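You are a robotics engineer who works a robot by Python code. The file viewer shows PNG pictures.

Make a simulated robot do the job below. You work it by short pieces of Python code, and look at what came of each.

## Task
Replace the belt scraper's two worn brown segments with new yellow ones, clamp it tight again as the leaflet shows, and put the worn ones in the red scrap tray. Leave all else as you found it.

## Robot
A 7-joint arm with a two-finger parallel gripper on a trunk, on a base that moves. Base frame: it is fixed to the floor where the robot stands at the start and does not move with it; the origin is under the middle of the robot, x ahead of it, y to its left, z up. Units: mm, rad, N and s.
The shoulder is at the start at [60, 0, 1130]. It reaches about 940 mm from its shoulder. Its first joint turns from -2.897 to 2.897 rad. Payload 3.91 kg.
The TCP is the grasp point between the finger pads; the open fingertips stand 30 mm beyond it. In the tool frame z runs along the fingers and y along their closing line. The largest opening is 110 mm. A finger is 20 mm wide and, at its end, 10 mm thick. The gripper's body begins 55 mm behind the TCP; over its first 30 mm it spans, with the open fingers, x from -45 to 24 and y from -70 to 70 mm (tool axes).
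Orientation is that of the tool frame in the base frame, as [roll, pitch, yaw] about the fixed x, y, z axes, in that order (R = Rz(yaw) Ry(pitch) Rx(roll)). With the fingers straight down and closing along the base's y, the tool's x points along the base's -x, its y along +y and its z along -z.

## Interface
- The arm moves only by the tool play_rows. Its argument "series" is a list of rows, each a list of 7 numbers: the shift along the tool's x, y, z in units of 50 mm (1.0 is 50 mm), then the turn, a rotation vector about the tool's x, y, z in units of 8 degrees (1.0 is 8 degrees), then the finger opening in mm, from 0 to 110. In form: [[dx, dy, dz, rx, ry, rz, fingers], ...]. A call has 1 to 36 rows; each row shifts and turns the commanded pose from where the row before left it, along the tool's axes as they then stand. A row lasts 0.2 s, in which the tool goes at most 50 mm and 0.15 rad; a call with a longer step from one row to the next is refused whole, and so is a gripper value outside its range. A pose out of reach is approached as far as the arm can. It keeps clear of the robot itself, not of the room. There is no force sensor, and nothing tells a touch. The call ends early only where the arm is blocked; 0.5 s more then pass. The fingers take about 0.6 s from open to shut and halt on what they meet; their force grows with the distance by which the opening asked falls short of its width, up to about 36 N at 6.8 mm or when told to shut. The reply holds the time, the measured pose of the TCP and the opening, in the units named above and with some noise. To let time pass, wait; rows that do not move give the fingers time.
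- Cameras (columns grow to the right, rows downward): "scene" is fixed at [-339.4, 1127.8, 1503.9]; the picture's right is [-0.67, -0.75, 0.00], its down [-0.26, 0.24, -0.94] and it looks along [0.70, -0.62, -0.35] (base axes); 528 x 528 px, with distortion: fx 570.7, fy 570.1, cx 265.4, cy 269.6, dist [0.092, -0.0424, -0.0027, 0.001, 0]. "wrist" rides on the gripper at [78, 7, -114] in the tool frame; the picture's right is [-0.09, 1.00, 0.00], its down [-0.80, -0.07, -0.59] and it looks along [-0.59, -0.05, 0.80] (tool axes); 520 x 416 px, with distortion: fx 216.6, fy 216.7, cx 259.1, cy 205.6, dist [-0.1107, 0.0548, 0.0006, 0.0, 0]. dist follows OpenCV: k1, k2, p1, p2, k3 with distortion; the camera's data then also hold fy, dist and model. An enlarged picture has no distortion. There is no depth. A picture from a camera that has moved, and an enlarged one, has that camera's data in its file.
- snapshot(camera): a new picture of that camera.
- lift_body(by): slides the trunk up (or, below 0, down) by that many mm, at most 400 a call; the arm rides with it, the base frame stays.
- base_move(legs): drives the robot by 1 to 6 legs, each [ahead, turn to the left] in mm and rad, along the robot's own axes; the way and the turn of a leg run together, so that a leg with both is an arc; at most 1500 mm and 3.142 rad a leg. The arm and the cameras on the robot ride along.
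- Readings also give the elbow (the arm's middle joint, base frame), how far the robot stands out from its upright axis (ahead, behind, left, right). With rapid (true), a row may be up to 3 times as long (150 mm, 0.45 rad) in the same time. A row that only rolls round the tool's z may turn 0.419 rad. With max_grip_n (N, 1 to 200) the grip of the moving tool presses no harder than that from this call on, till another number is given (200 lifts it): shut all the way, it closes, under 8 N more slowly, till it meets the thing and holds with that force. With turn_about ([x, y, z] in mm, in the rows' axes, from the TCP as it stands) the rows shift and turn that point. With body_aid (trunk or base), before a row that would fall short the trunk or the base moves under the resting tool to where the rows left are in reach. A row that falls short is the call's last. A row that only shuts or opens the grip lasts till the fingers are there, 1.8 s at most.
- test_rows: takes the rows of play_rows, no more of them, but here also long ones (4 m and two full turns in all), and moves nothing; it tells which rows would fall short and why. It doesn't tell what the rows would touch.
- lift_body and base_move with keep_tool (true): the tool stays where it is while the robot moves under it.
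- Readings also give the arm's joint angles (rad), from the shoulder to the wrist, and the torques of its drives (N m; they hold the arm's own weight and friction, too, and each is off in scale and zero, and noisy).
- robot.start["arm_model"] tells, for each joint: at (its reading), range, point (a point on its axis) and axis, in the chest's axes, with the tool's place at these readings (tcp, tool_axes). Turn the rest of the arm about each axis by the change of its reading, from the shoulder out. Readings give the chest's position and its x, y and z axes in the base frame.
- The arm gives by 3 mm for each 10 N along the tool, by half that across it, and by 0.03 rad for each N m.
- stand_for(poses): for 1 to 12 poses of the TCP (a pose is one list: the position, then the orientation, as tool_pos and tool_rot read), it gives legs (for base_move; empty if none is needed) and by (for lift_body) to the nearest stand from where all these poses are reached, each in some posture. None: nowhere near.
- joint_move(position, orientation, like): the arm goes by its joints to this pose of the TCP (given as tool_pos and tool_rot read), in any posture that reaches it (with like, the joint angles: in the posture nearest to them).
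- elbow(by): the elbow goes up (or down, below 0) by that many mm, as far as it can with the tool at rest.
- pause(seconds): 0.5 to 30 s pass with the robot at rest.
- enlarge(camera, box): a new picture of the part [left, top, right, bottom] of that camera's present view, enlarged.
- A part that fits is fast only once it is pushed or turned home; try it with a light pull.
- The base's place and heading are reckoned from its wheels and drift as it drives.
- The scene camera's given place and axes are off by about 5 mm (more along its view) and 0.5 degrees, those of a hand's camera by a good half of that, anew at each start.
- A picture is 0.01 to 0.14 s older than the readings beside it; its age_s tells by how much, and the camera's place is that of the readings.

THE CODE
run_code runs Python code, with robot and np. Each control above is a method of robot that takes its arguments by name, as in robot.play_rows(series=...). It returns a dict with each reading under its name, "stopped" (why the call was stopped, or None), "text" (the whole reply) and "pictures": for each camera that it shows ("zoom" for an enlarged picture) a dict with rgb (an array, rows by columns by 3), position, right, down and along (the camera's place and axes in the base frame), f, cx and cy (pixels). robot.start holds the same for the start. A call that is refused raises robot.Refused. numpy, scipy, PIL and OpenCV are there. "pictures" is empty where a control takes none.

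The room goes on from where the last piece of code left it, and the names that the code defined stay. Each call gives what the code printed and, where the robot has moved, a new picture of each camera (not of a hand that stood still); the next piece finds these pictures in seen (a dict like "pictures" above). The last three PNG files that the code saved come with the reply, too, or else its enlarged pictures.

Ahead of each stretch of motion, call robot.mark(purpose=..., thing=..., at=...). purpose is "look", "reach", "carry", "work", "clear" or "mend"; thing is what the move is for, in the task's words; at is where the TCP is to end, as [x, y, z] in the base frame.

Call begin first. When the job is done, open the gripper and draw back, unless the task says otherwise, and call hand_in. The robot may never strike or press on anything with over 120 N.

Request:
begin()

```text
The code runs in /workdir/runs/start0.
time: 0.0
tool_pos: [370.3, -53.5, 1173.4]
tool_rot: [3.141, 0.001, 3.141]
gripper_width: 110.2
joint angles: [0.038, -0.126, -0.122, 2.196, -0.017, 1.072, -0.152]
joint torques: [0.6, -6.86, 0.81, -7.35, 0.02, -0.07, -0.08]
elbow: [47.6, -2.5, 1511.7]
trunk travel left (down, up): [-575.0, 35.0]
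robot x, y, heading: [1.6, -0.8, 0.002]
stands out: [419.0, 250.0, 258.0, 258.0]
chest position: [-0.1, 0.3, 1130.1]
chest axes: [[1.0, 0.0, 0.0], [0.0, 1.0, -0.0001], [0.0, 0.0001, 1.0]]
at 0 s; pictures: scene, wrist
```

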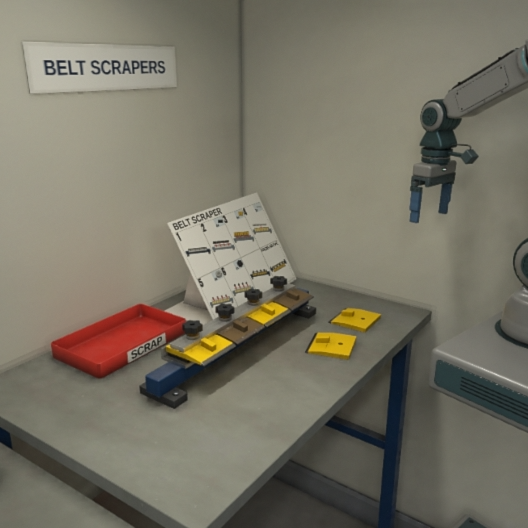

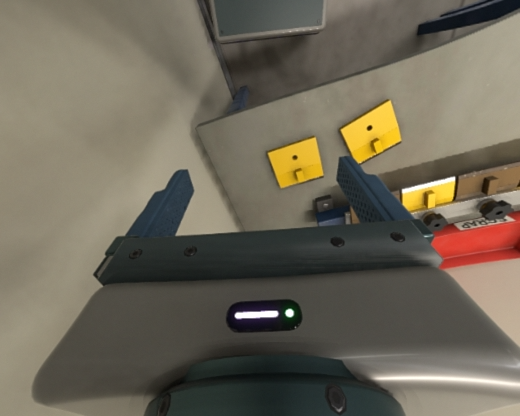

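```python
import numpy as np, cv2
from PIL import Image
print(robot.start.keys())
for k,v in robot.start.items():
    if k not in('pictures','text'): print(k,v)
for c,p in robot.start['pictures'].items():
    print(c,{k:v for k,v in p.items() if k!='rgb'})
r=robot.enlarge(camera='scene',box=[160,185,310,335])
print({k:v for k,v in r['pictures']['zoom'].items() if k!='rgb'}, r['pictures']['zoom']['rgb'].shape)
r2=robot.enlarge(camera='scene',box=[130,255,330,420])
```

```text
dict_keys(['stopped', 'text', 'time', 'tool_pos', 'tool_rot', 'gripper_width', 'joint angles', 'joint torques', 'elbow', 'trunk travel left (down, up)', 'robot x, y, heading', 'stands out', 'chest position', 'chest axes', 'pictures', 'arm_model'])
stopped None
time 0.0
tool_pos [370.3, -53.5, 1173.4]
tool_rot [3.141, 0.001, 3.141]
gripper_width 110.2
joint angles [0.038, -0.126, -0.122, 2.196, -0.017, 1.072, -0.152]
joint torques [0.6, -6.86, 0.81, -7.35, 0.02, -0.07, -0.08]
elbow [47.6, -2.5, 1511.7]
trunk travel left (down, up) [-575.0, 35.0]
robot x, y, heading [1.6, -0.8, 0.002]
stands out [419.0, 250.0, 258.0, 258.0]
chest position [-0.1, 0.3, 1130.1]
chest axes [[1.0, 0.0, 0.0], [0.0, 1.0, -0.0001], [0.0, 0.0001, 1.0]]
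arm_model {'at': [0.03927, -0.12619, -0.12182, 2.1951, -0.01728, 1.07198, -0.15167], 'range': [[-2.86234, 2.86234], [-1.46608, 2.05949], [-2.56563, 2.56563], [0.03491, 2.56563], [-2.86234, 2.86234], [-2.00713, 2.00713], [-3.00197, 3.00197]], 'point': [[60.0, -0.1, -159.9], [60.0, -0.1, 0.1], [45.6, 0.5, 113.2], [49.2, -4.3, 381.8], [164.2, -22.5, 361.4], [370.8, -54.1, 247.5], [370.8, -54.1, 177.5]], 'axis': [[0.0, 0.0001, -1.0], [0.0392, 0.9992, 0.0001], [-0.1258, 0.0049, 0.992], [0.1593, 0.9871, 0.0154], [0.868, -0.1327, -0.4784], [0.1512, 0.9885, 0.0001], [-0.0001, 0.0001, -1.0]], 'slides': [False, False, False, False, False, False, False], 'tcp': [370.8, -54.1, 42.5], 'tool_axes': [[-1.0, 0.0001, 0.0001], [0.0001, 1.0, 0.0001], [-0.0001, 0.0001, -1.0]]}
scene {'position': array([-339.4, 1127.8, 1503.9]), 'right': array([-0.6664, -0.7456,  0.    ]), 'down': array([-0.264 ,  0.2359, -0.9352]), 'along': array([ 0.6973, -0.6232, -0.3541]), 'f': 570.7, 'cx': 265.4, 'cy': 269.6, 'fy': 570.1, 'dist': array([ 0.092 , -0.0424, -0.0027,  0.001 ,  0.    ]), 'model': 'radial', 'age_s': 0.073}
wrist {'position': array([ 292.3,  -47.1, 1286.4]), 'right': array([ 8.790e-02,  9.961e-01, -9.000e-04]), 'down': array([ 0.8018, -0.0701,  0.5934]), 'along': array([ 0.5911, -0.0529, -0.8048]), 'f': 216.6, 'cx': 259.1, 'cy': 205.6, 'fy': 216.7, 'dist': array([-0.1107,  0.0548,  0.0006,  0.    ,  0.    ]), 'model': 'radial', 'age_s': 0.07}
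{'position': array([-339.4, 1127.8, 1503.9]), 'right': array([-0.6664, -0.7456,  0.    ]), 'down': array([-0.264 ,  0.2359, -0.9352]), 'along': array([ 0.6973, -0.6232, -0.3541]), 'f': 2010.8, 'cx': 370.5, 'cy': 297.3, 'age_s': 0.073} (528, 528, 3)
at 0 s; pictures: 002_zoom.png, 003_zoom.png
```

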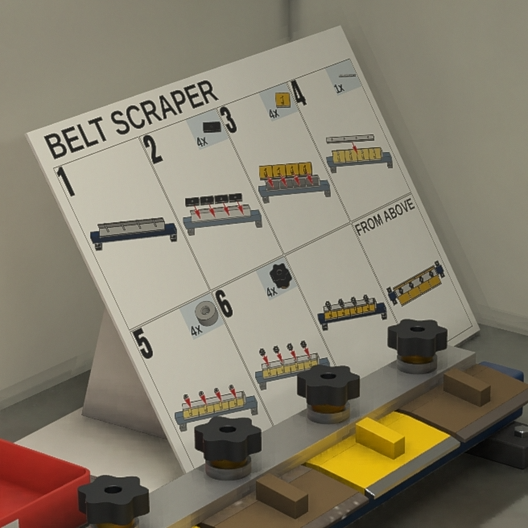

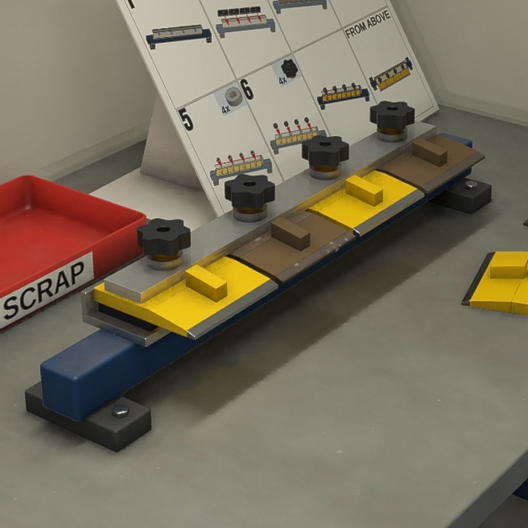

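```python
def zoom(cam,box,name=None,scale=1):
    r=robot.enlarge(camera=cam,box=box); p=r['pictures']['zoom']
    if name:
        im=Image.fromarray(p['rgb']); 
        if scale!=1: im=im.resize((int(im.width*scale),int(im.height*scale)),Image.LANCZOS)
        im.save(name)
    return p
z1=zoom('scene',[175,205,245,275],'a.png',2)
z2=zoom('scene',[220,195,290,265],'b.png',2)
z3=zoom('scene',[200,245,290,335],'c.png',2)
```

```text
at 0 s; pictures: a.png, b.png, c.png
```

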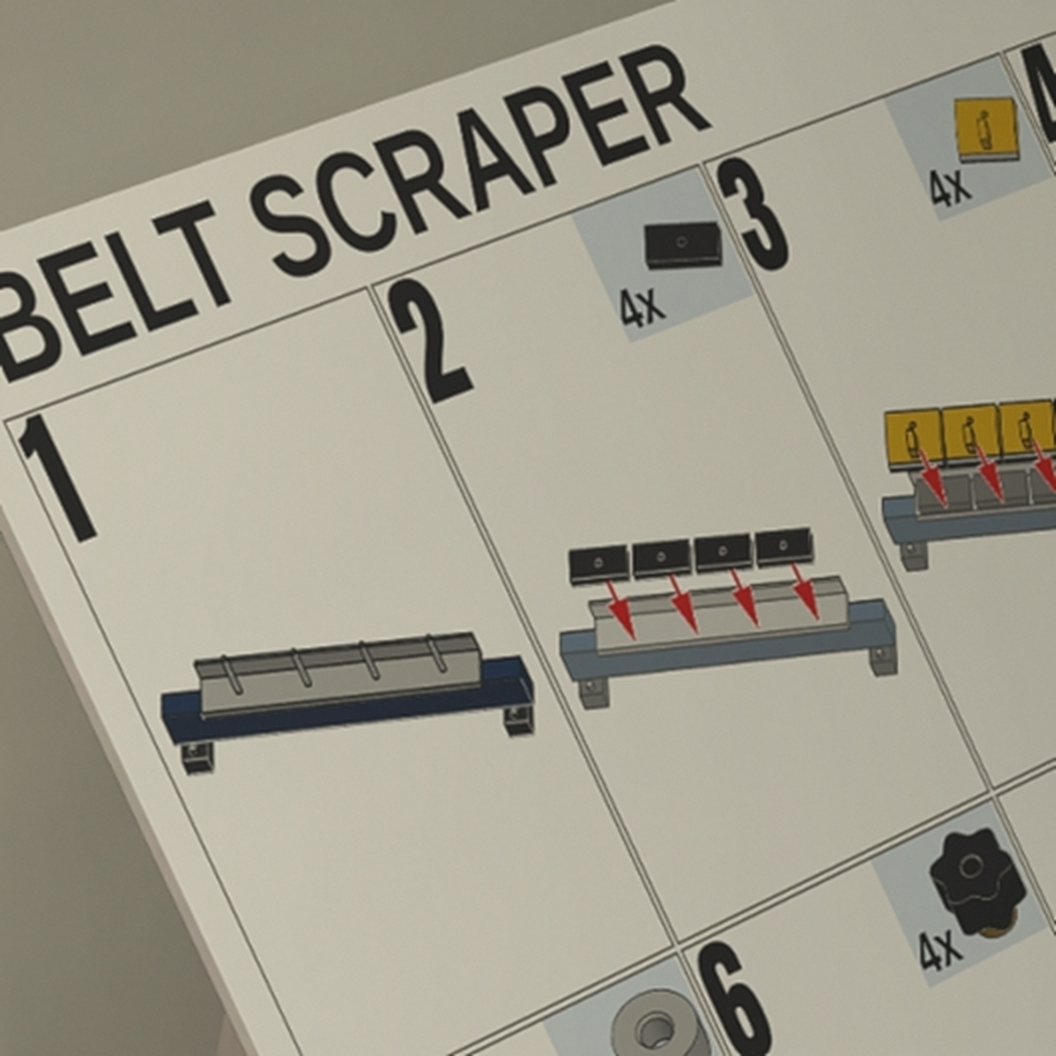

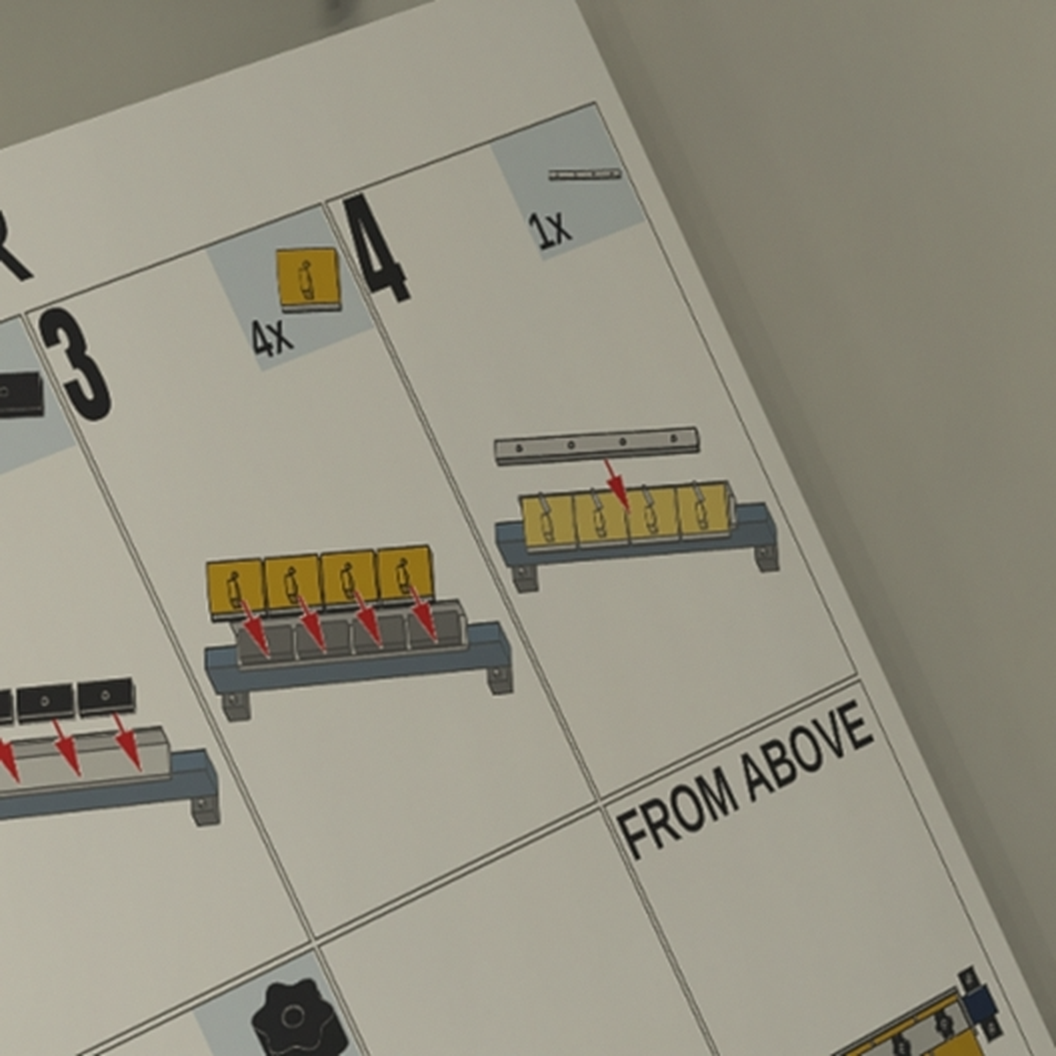

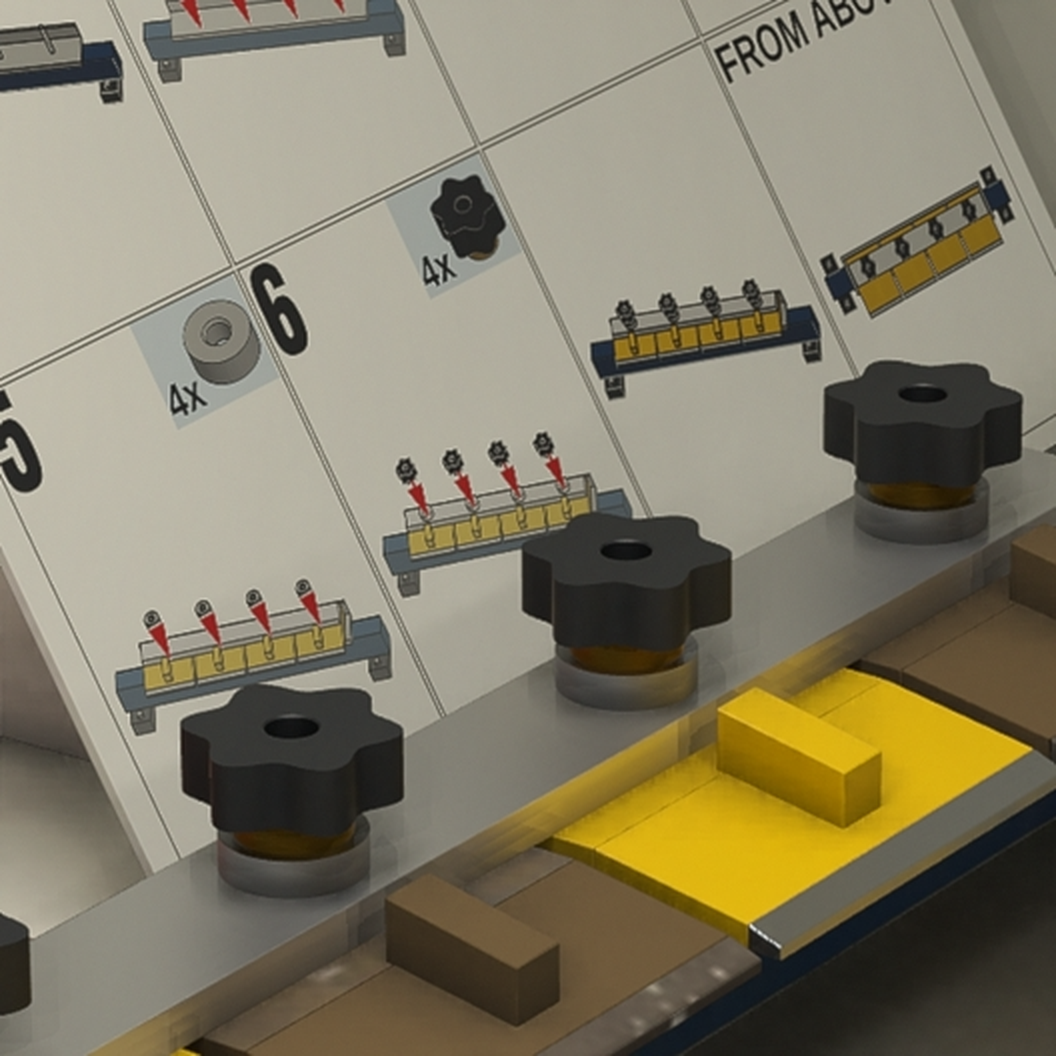

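```python
zs1=zoom('scene',[135,310,235,410],'a.png',2)
zs2=zoom('scene',[240,265,330,355],'b.png',2)
zs3=zoom('scene',[295,290,390,385],'c.png',2)
```

```text
at 0 s; pictures: a.png, b.png, c.png
```

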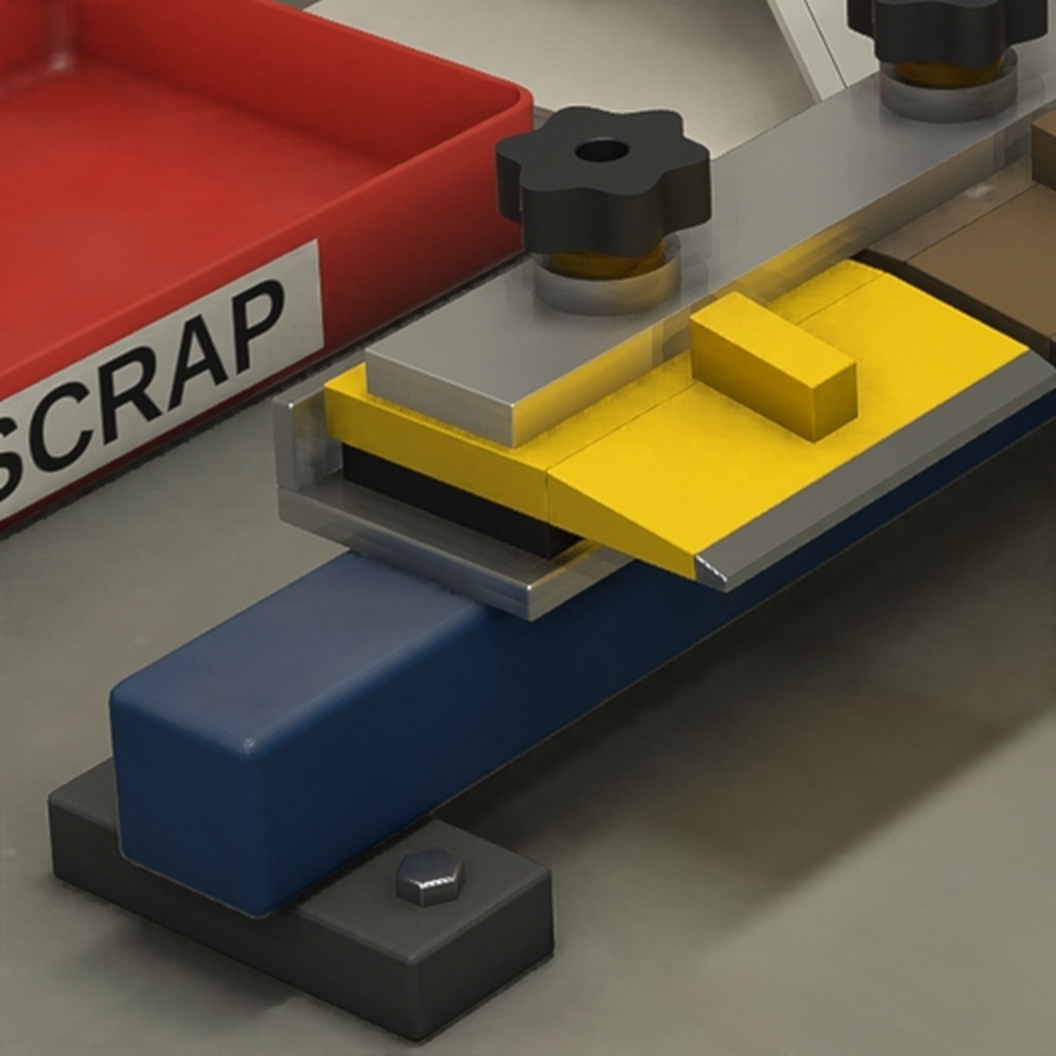

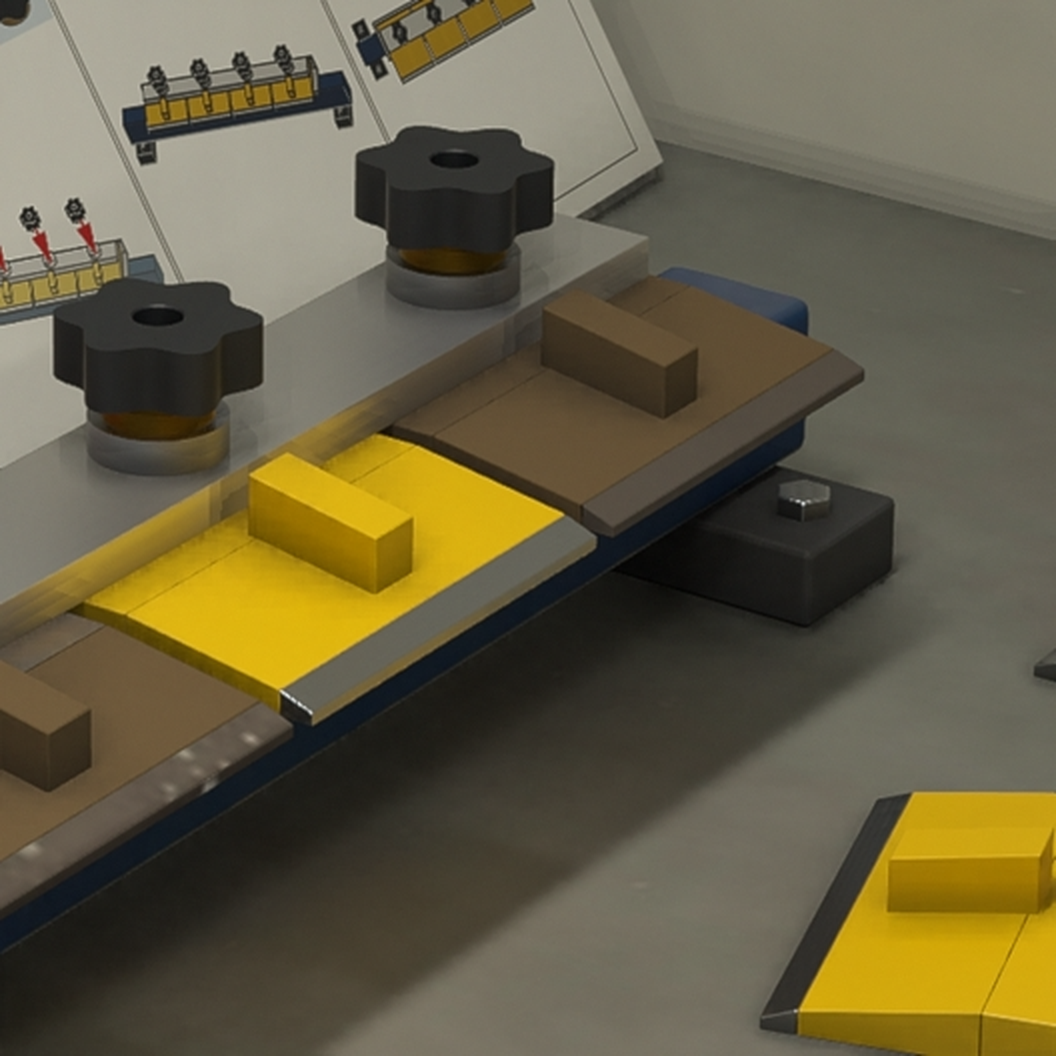

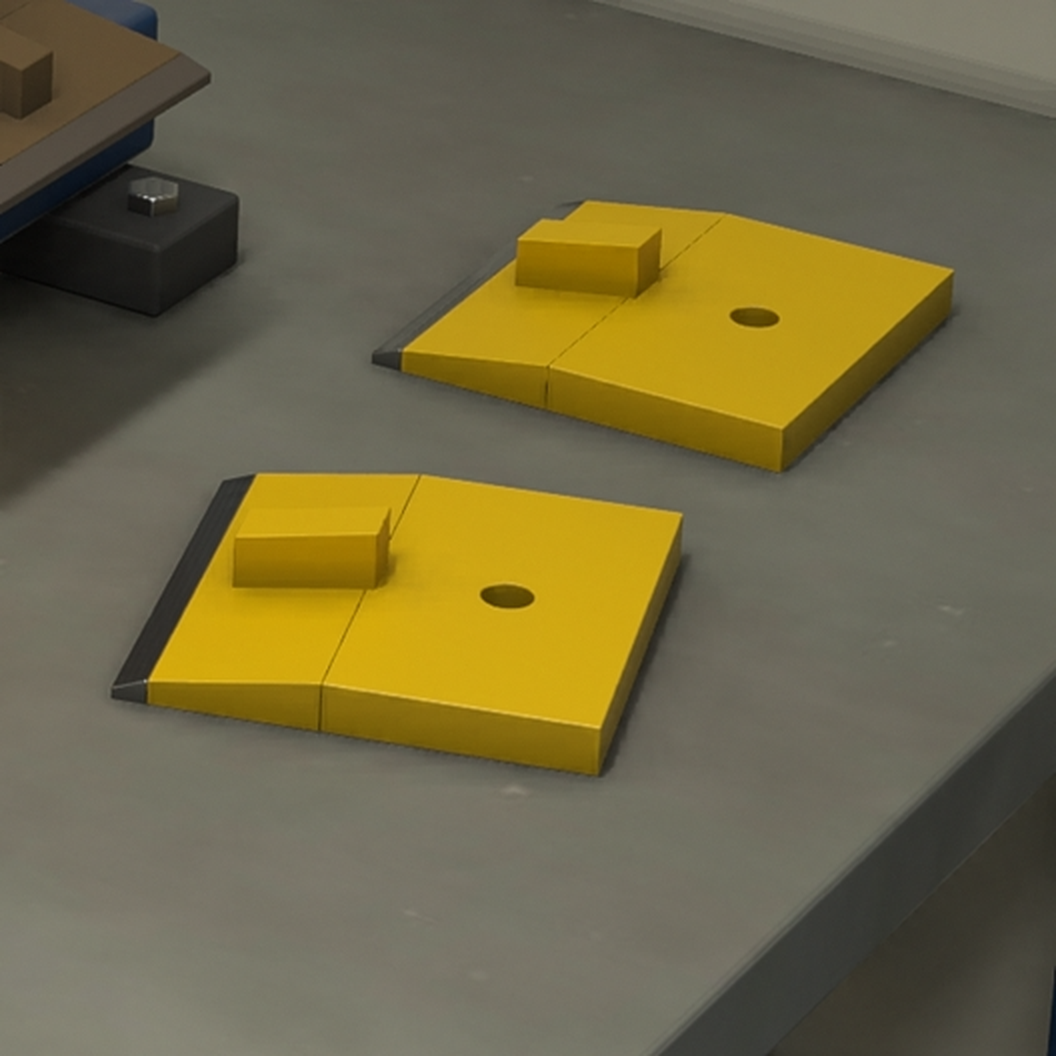

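```python
zw1=zoom('wrist',[255,85,415,213],'a.png',2)
zw2=zoom('wrist',[380,140,520,252],'b.png',2)
zw3=zoom('wrist',[290,170,390,250],'c.png',2)
for z in (zw1,zw2,zw3): print({k:v for k,v in z.items() if k!='rgb'},z['rgb'].shape)
```

```text
{'position': array([ 292.3,  -47.1, 1286.4]), 'right': array([ 8.790e-02,  9.961e-01, -9.000e-04]), 'down': array([ 0.8018, -0.0701,  0.5934]), 'along': array([ 0.5911, -0.0529, -0.8048]), 'f': 665.1, 'cx': 12.9, 'cy': 393.0, 'age_s': 0.07} (417, 520, 3)
{'position': array([ 292.3,  -47.1, 1286.4]), 'right': array([ 8.790e-02,  9.961e-01, -9.000e-04]), 'down': array([ 0.8018, -0.0701,  0.5934]), 'along': array([ 0.5911, -0.0529, -0.8048]), 'f': 762.5, 'cx': -437.3, 'cy': 244.9, 'age_s': 0.07} (417, 520, 3)
{'position': array([ 292.3,  -47.1, 1286.4]), 'right': array([ 8.790e-02,  9.961e-01, -9.000e-04]), 'down': array([ 0.8018, -0.0701,  0.5934]), 'along': array([ 0.5911, -0.0529, -0.8048]), 'f': 1071.8, 'cx': -153.1, 'cy': 186.2, 'age_s': 0.07} (417, 520, 3)
at 0 s; pictures: a.png, b.png, c.png
```

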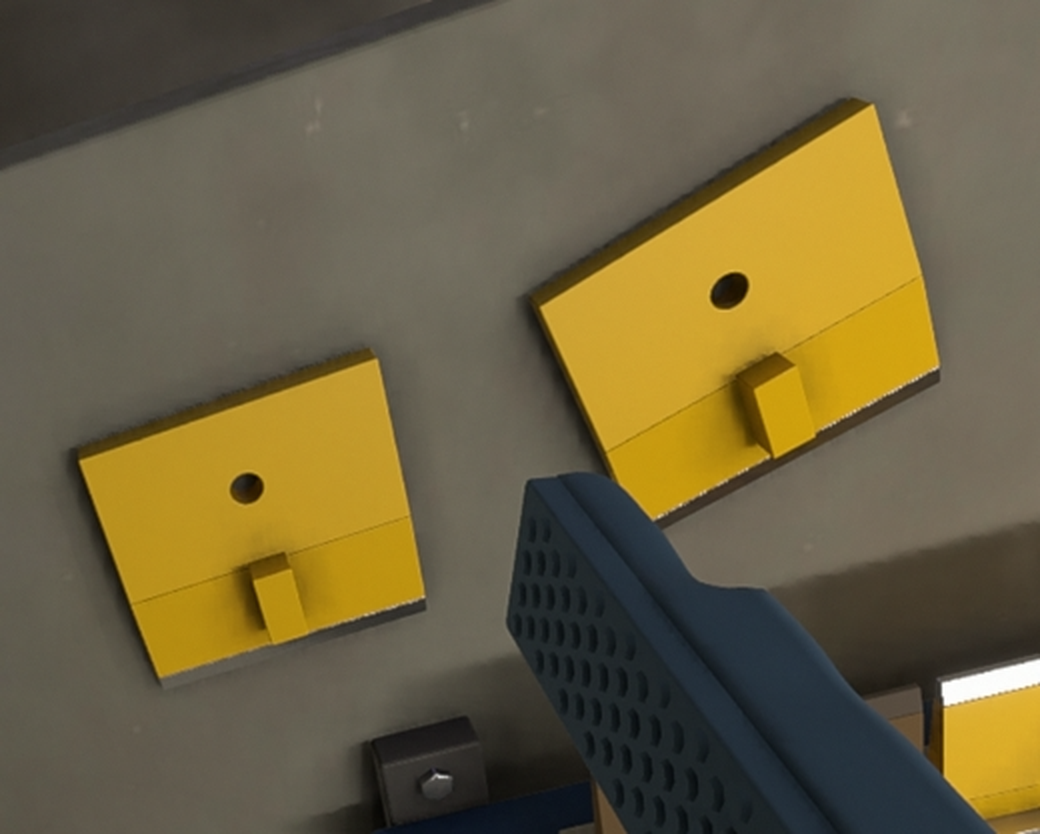

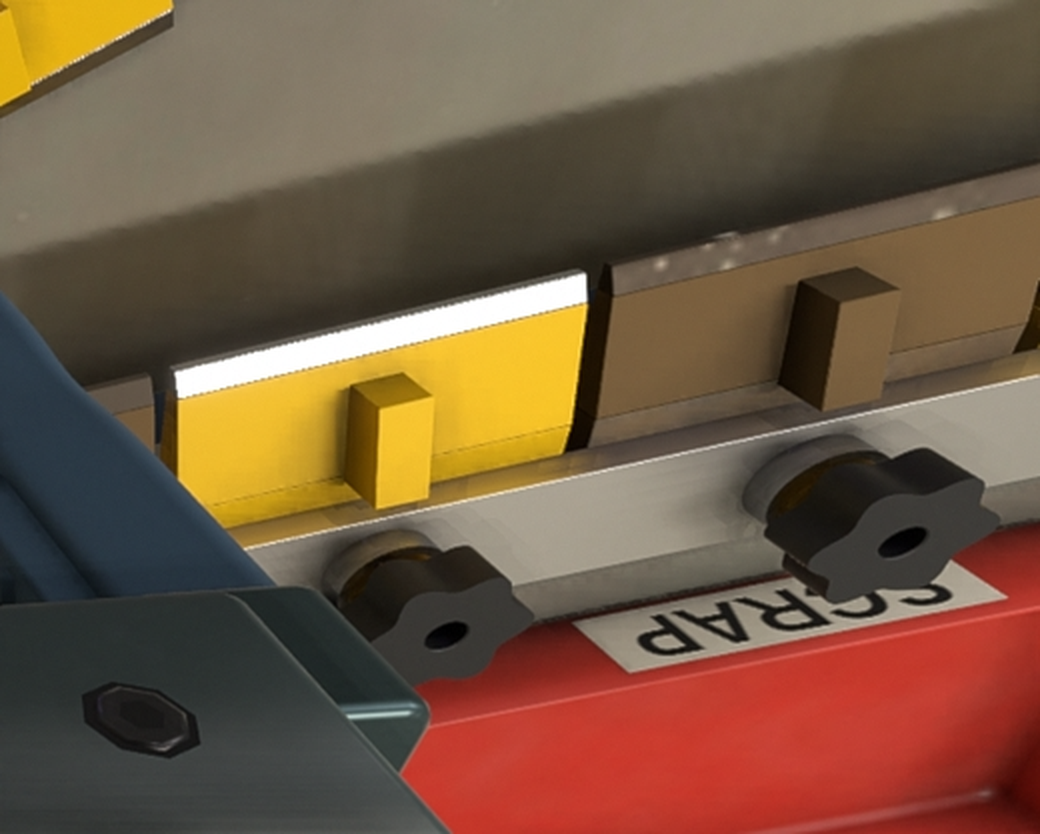

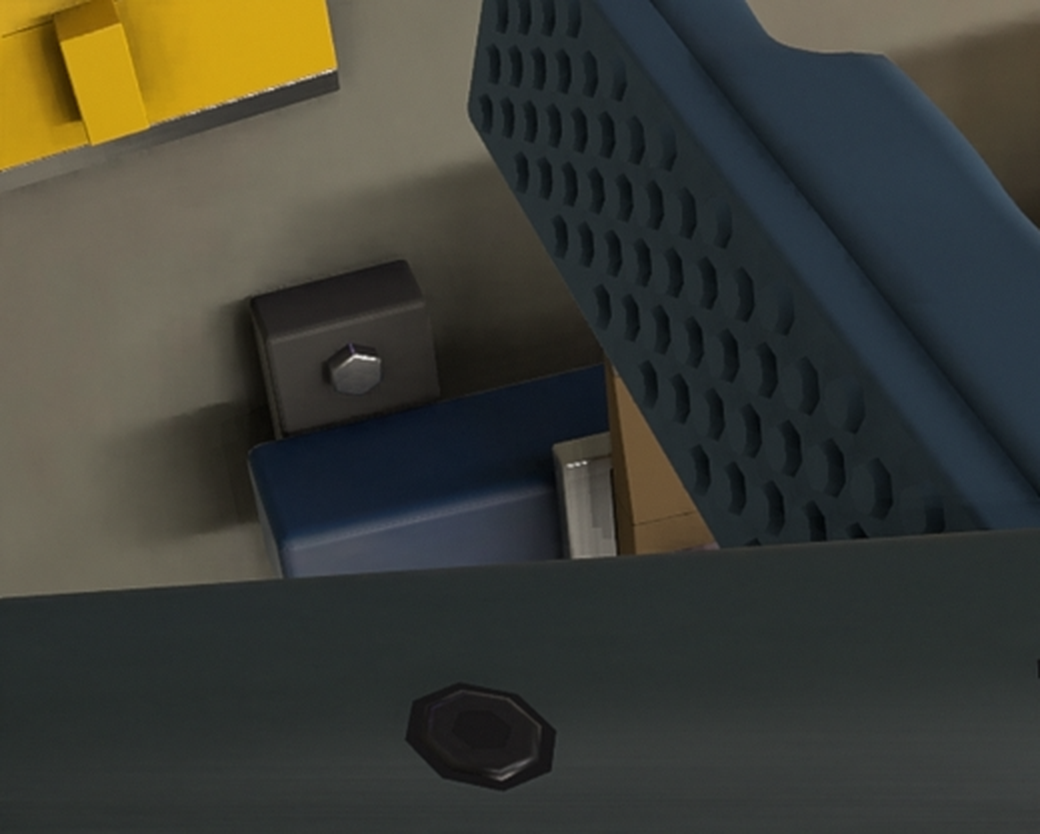

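```python
from scipy.spatial.transform import Rotation as Rot
from scipy.optimize import least_squares
np.set_printoptions(precision=2,suppress=True,linewidth=160)
def ray(p,uv,s=1):
    u=(uv[0]+0.5)/s-0.5; v=(uv[1]+0.5)/s-0.5
    if 'dist' in p:
        K=np.array([[p['f'],0,p['cx']],[0,p.get('fy',p['f']),p['cy']],[0,0,1]])
        x,y=cv2.undistortPointsIter(np.array([[[u,v]]],float),K,np.array(p['dist'],float),None,None,(3,100,1e-9))[0,0]
    else:
        x=(u-p['cx'])/p['f']; y=(v-p['cy'])/p['f']
    d=x*np.array(p['right'])+y*np.array(p['down'])+np.array(p['along'])
    return np.array(p['position'],float),d/np.linalg.norm(d)
def tri(*rays):
    A=np.zeros((3,3));b=np.zeros(3)
    for o,d in rays:
        M=np.eye(3)-np.outer(d,d);A+=M;b+=M@o
    X=np.linalg.solve(A,b)
    return X,[round(float(np.linalg.norm(np.cross(X-o,d))),2) for o,d in rays]
def onz(p,uv,z,s=1):
    o,d=ray(p,uv,s); return o+d*(z-o[2])/d[2]
def proj(p,X,s=1):
    X=np.atleast_2d(X)-np.array(p['position'])
    x=X@np.array(p['right']);y=X@np.array(p['down']);z=X@np.array(p['along'])
    x=x/z;y=y/z
    if 'dist' in p:
        k1,k2,p1,p2,k3=p['dist'];r2=x*x+y*y;g=1+k1*r2+k2*r2*r2+k3*r2**3
        x,y=x*g+2*p1*x*y+p2*(r2+2*x*x),y*g+p1*(r2+2*y*y)+2*p2*x*y
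    uv=np.stack([p['f']*x+p['cx'],p.get('fy',p['f'])*y+p['cy']],1)
    return (uv+0.5)*s-0.5
pairs={'Ahole':(zs3,(754,317),zw1,(247,488)),'Bhole':(zs3,(507,596),zw1,(729,290)),
'Ac1':(zs3,(781,428),zw1,(377,358)),'Ac2':(zs3,(953,269),zw1,(80,459)),
'Bc1':(zs3,(600,728),zw1,(874,105)),'Bc2':(zs3,(682,513),zw1,(539,306)),
'K2':(zs2,(157,316),zw2,(446,635)),'K3':(z3,(291,727),zw2,(903,541)),'bolt':(zs2,(804,493),zw3,(355,372))}
for k,(a,u,b,v) in pairs.items():
    print(k,*tri(ray(a,u,2),ray(b,v,2)))
```

```text
Ahole [503.85  17.82 841.65] [9.57, 9.57]
Bhole [446.52 173.02 844.94] [9.14, 9.14]
Ac1 [460.29  61.04 843.07] [9.84, 9.84]
Ac2 [488.5  -40.7  841.53] [10.46, 10.46]
Bc1 [394.26 203.44 846.29] [8.95, 8.95]
Bc2 [447.06 112.59 844.09] [9.64, 9.64]
K2 [620.65 305.02 962.91] [5.43, 5.43]
K3 [594.26 412.46 964.65] [5.49, 5.49]
bolt [634.05  93.36 853.15] [7.76, 7.76]
at 0 s; pictures: none, as the robot has not moved
```

```python
zg=zoom('scene',[395,135,485,225],'a.png',2)
zb=zoom('scene',[368,250,528,450],'b.png',2)
zwf=zoom('wrist',[90,110,450,300],'c.png',2)
print(zb['rgb'].shape,zwf['rgb'].shape)
```

```text
(528, 528, 3) (417, 520, 3)
at 0 s; pictures: a.png, b.png, c.png
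```

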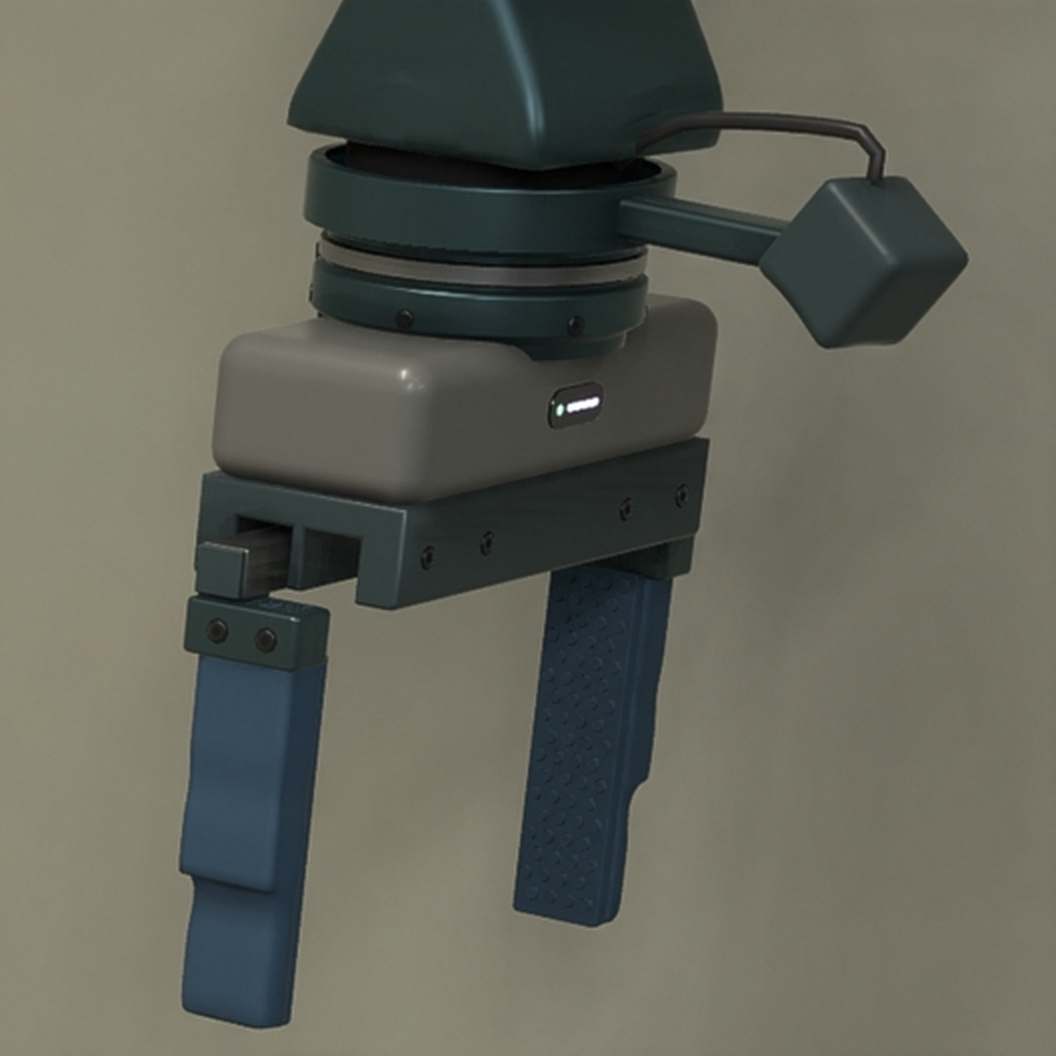

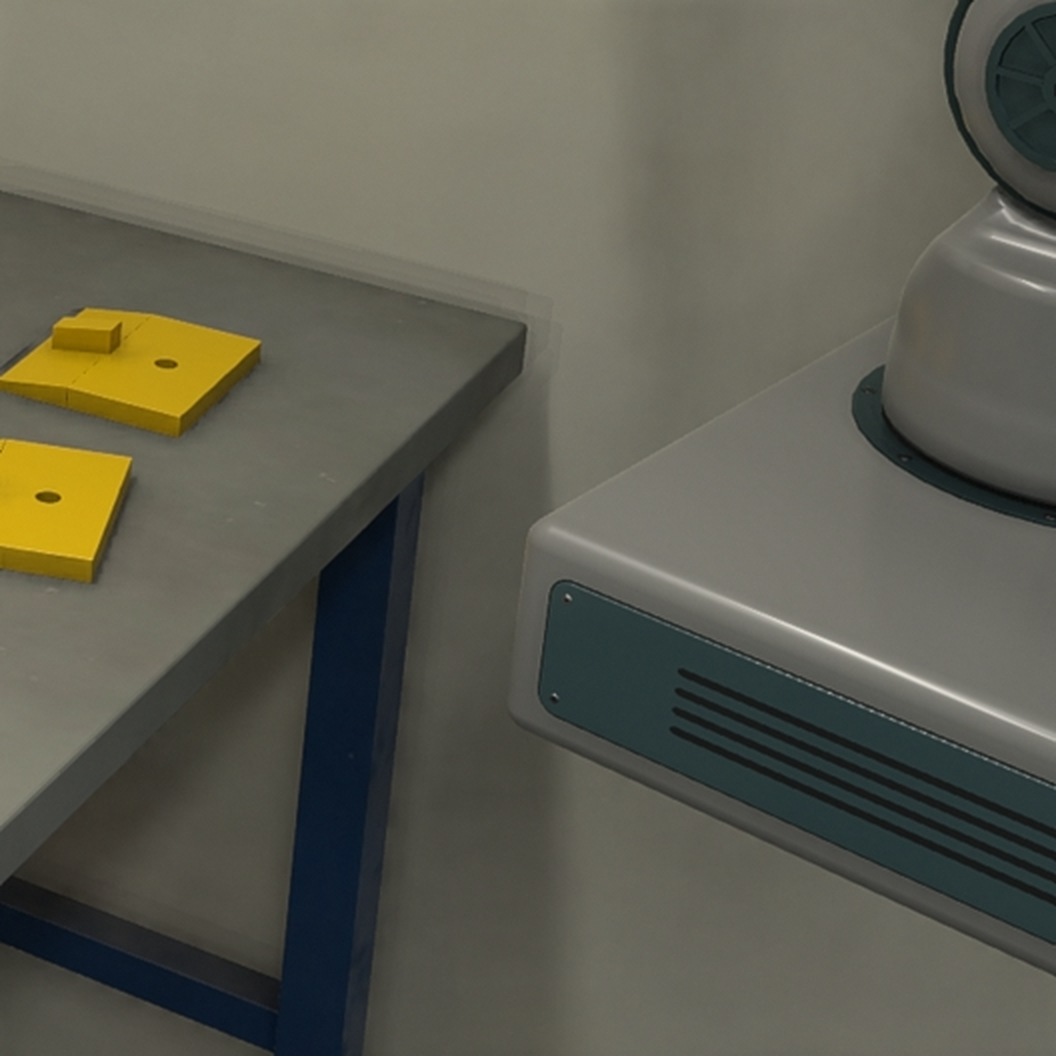

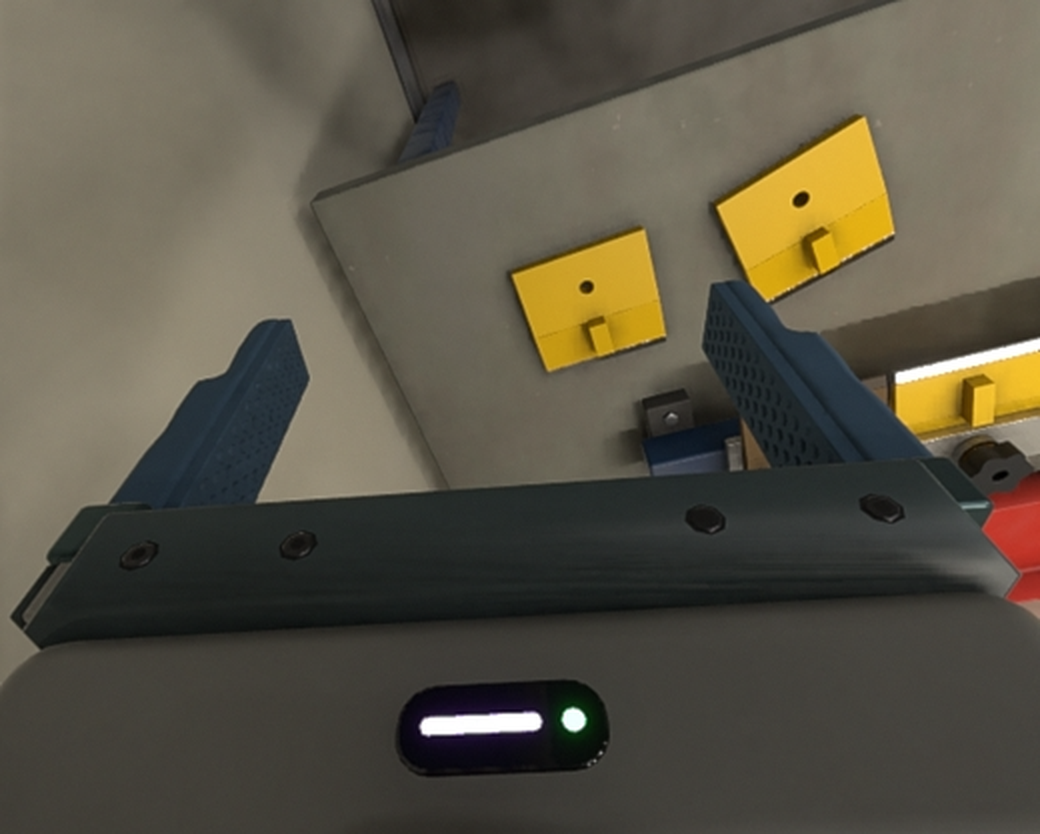

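```python
def Rm(r): return Rot.from_euler('xyz',r).as_matrix()
S=robot.start
P0=np.array(S['tool_pos']);R0=Rm(S['tool_rot'])
for sx in (10,-10):
  for sy in (55,-55):
    X=P0+R0@np.array([sx,sy,30.])
    print(sx,sy,X,proj(zg,X,2),proj(zwf,X,2),proj(zw1,X,2))
w=S['pictures']['wrist']
print(R0.T@(w['position']-P0),[R0.T@w[k] for k in('right','down','along')])
print(S['text'])
```

```text
10 55 [ 360.36    1.52 1143.42] [[403.29 993.52]] [[699.9  289.62]] [[501.37 493.17]]
10 -55 [ 360.3  -108.48 1143.36] [[707.94 896.35]] [[283.85 322.81]] [[-435.37  567.89]]
-10 55 [ 380.36    1.51 1143.44] [[315.84 972.75]] [[691.03 356.6 ]] [[481.4  643.97]]
-10 -55 [ 380.3  -108.49 1143.38] [[621.73 877.57]] [[304.12 385.19]] [[-389.74  708.34]]
[  77.89    6.42 -113.07] [array([-0.09,  1.  ,  0.  ]), array([-0.8 , -0.07, -0.59]), array([-0.59, -0.05,  0.81])]
time: 0.0
tool_pos: [370.3, -53.5, 1173.4]
tool_rot: [3.141, 0.001, 3.141]
gripper_width: 110.2
joint angles: [0.038, -0.126, -0.122, 2.196, -0.017, 1.072, -0.152]
joint torques: [0.6, -6.86, 0.81, -7.35, 0.02, -0.07, -0.08]
elbow: [47.6, -2.5, 1511.7]
trunk travel left (down, up): [-575.0, 35.0]
robot x, y, heading: [1.6, -0.8, 0.002]
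stands out: [419.0, 250.0, 258.0, 258.0]
chest position: [-0.1, 0.3, 1130.1]
chest axes: [[1.0, 0.0, 0.0], [0.0, 1.0, -0.0001], [0.0, 0.0001, 1.0]]
at 0 s; pictures: none, as the robot has not moved
```

```python
def adj(p,dp,dr):
    # dp, dr in camera axes
    C=np.stack([p['right'],p['down'],p['along']],1).astype(float)
    U,_,Vt=np.linalg.svd(C);C=U@Vt
    q=dict(p);q['position']=np.array(p['position'])+C@dp
    C2=C@Rot.from_rotvec(dr).as_matrix()
    q['right'],q['down'],q['along']=C2.T
    return q
pairs['tcorner']=(zb,(526,324),zwf,(313,203))
fing=[((10,-55,30),zg,(598,925),'s'),((-10,-55,30),zg,(514,908),'s'),((10,55,30),zg,(290,1022),'s'),
((10,55,30),zwf,(712,284),'w'),((-10,55,30),zwf,(702,347),'w'),((10,-55,30),zwf,(291,319),'w'),((-10,-55,30),zwf,(309,378),'w')]
names=list(pairs)
X0=np.array([tri(ray(pairs[k][0],pairs[k][1],2),ray(pairs[k][2],pairs[k][3],2))[0] for k in names])
def res(x):
    s=(x[0:3],x[3:6]);w=(x[6:9],x[9:12]);X=x[12:].reshape(-1,3);r=[]
    r+=list(x[0:3]/[5,5,10])+list(x[3:6]/0.009)+list(x[6:9]/3)+list(x[9:12]/0.005)
    for k,Xk in zip(names,X):
        a,u,b,v=pairs[k]
        r+=list((proj(adj(a,*s),Xk,2)[0]-u)/2)+list((proj(adj(b,*w),Xk,2)[0]-v)/2)
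    for t,p,u,c in fing:
        r+=list((proj(adj(p,*(s if c=='s' else w)),P0+R0@np.array(t,float),2)[0]-u)/(4 if c=='s' else 2))
    d=dict(zip(names,X))
    for k in('Bhole','Ac1','Ac2','Bc1','Bc2'): r.append((d[k][2]-d['Ahole'][2])/0.3)
    r.append((d['K2'][2]-d['K3'][2])/0.3)
    return np.array(r)
sol=least_squares(res,np.r_[np.zeros(12),X0.ravel()],x_scale=np.r_[[1,1,1,.001,.001,.001]*2,np.ones(X0.size)])
x=sol.x;print(sol.cost,x[0:3],np.degrees(x[3:6]),x[6:9],np.degrees(x[9:12]))
for k,X in zip(names,x[12:].reshape(-1,3)):print(k,X)
SC=(x[0:3].copy(),x[3:6].copy());WC=(x[6:9].copy(),x[9:12].copy())
print(sol.fun[12:])
```

```text
7.20022510430572 [ 4.17 -0.95  1.91] [ 0.1   0.74 -0.3 ] [-2.51  1.1   1.43] [-0.15  0.04  0.12]
Ahole [490.79   9.58 854.99]
Bhole [437.6  160.82 854.97]
Ac1 [449.45  51.46 854.96]
Ac2 [475.42 -47.32 855.05]
Bc1 [386.9  190.8  855.01]
Bc2 [437.35 101.72 854.98]
K2 [609.01 289.33 970.9 ]
K3 [585.35 395.52 970.93]
bolt [617.63  83.13 866.68]
tcorner [ 411.62 -189.39  843.72]
[-0.1  -0.18 -0.03 -0.21  0.12 -0.02  0.13  0.15  0.13 -0.09  0.16  0.12  0.05  0.45 -0.11  0.28 -0.45 -0.19 -0.37 -0.63  0.2   0.05  0.18  0.27  0.03 -0.07
  0.05  0.02  0.08  0.23  0.02  0.23 -0.01 -0.01 -0.   -0.01 -0.19 -0.04 -0.15 -0.21 -0.16  0.25 -0.5  -0.33  0.83 -0.21 -0.45 -1.03 -0.32  1.49 -0.16 -1.23
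  0.89  0.9  -0.07 -0.09  0.2   0.06 -0.04 -0.08]
at 0 s; pictures: none, as the robot has not moved
```

```python
def sc(p): return adj(p,*SC)
def wc(p): return adj(p,*WC)
zt=zoom('scene',[30,260,210,440],'a.png',2)
zl=zoom('scene',[150,180,320,350],'b.png',2)
za=zoom('scene',[0,264,264,528],'c.png',2)
ZT=843.
s0=S['pictures']['scene']
for n,uv in dict(tc=(431,312),tfront=(240,528),tleft=(0,418),tback=(0,372),tback2=(50,353)).items(): print(n,onz(sc(s0),uv,ZT))
print('K1',onz(sc(zs2),(454,158),970.9,2),'K4',onz(sc(zs1),(602,150),970.9,2))
```

```text
tc [ 409.72 -184.76  843.  ]
tfront [173.31 697.   843.  ]
tleft [688.89 860.4  843.  ]
tback [861.63 800.98 843.  ]
tback2 [872.47 687.21 843.  ]
K1 [632.92 182.58 970.9 ] K4 [562.19 501.49 970.9 ]
at 0 s; pictures: a.png, b.png, c.png
```

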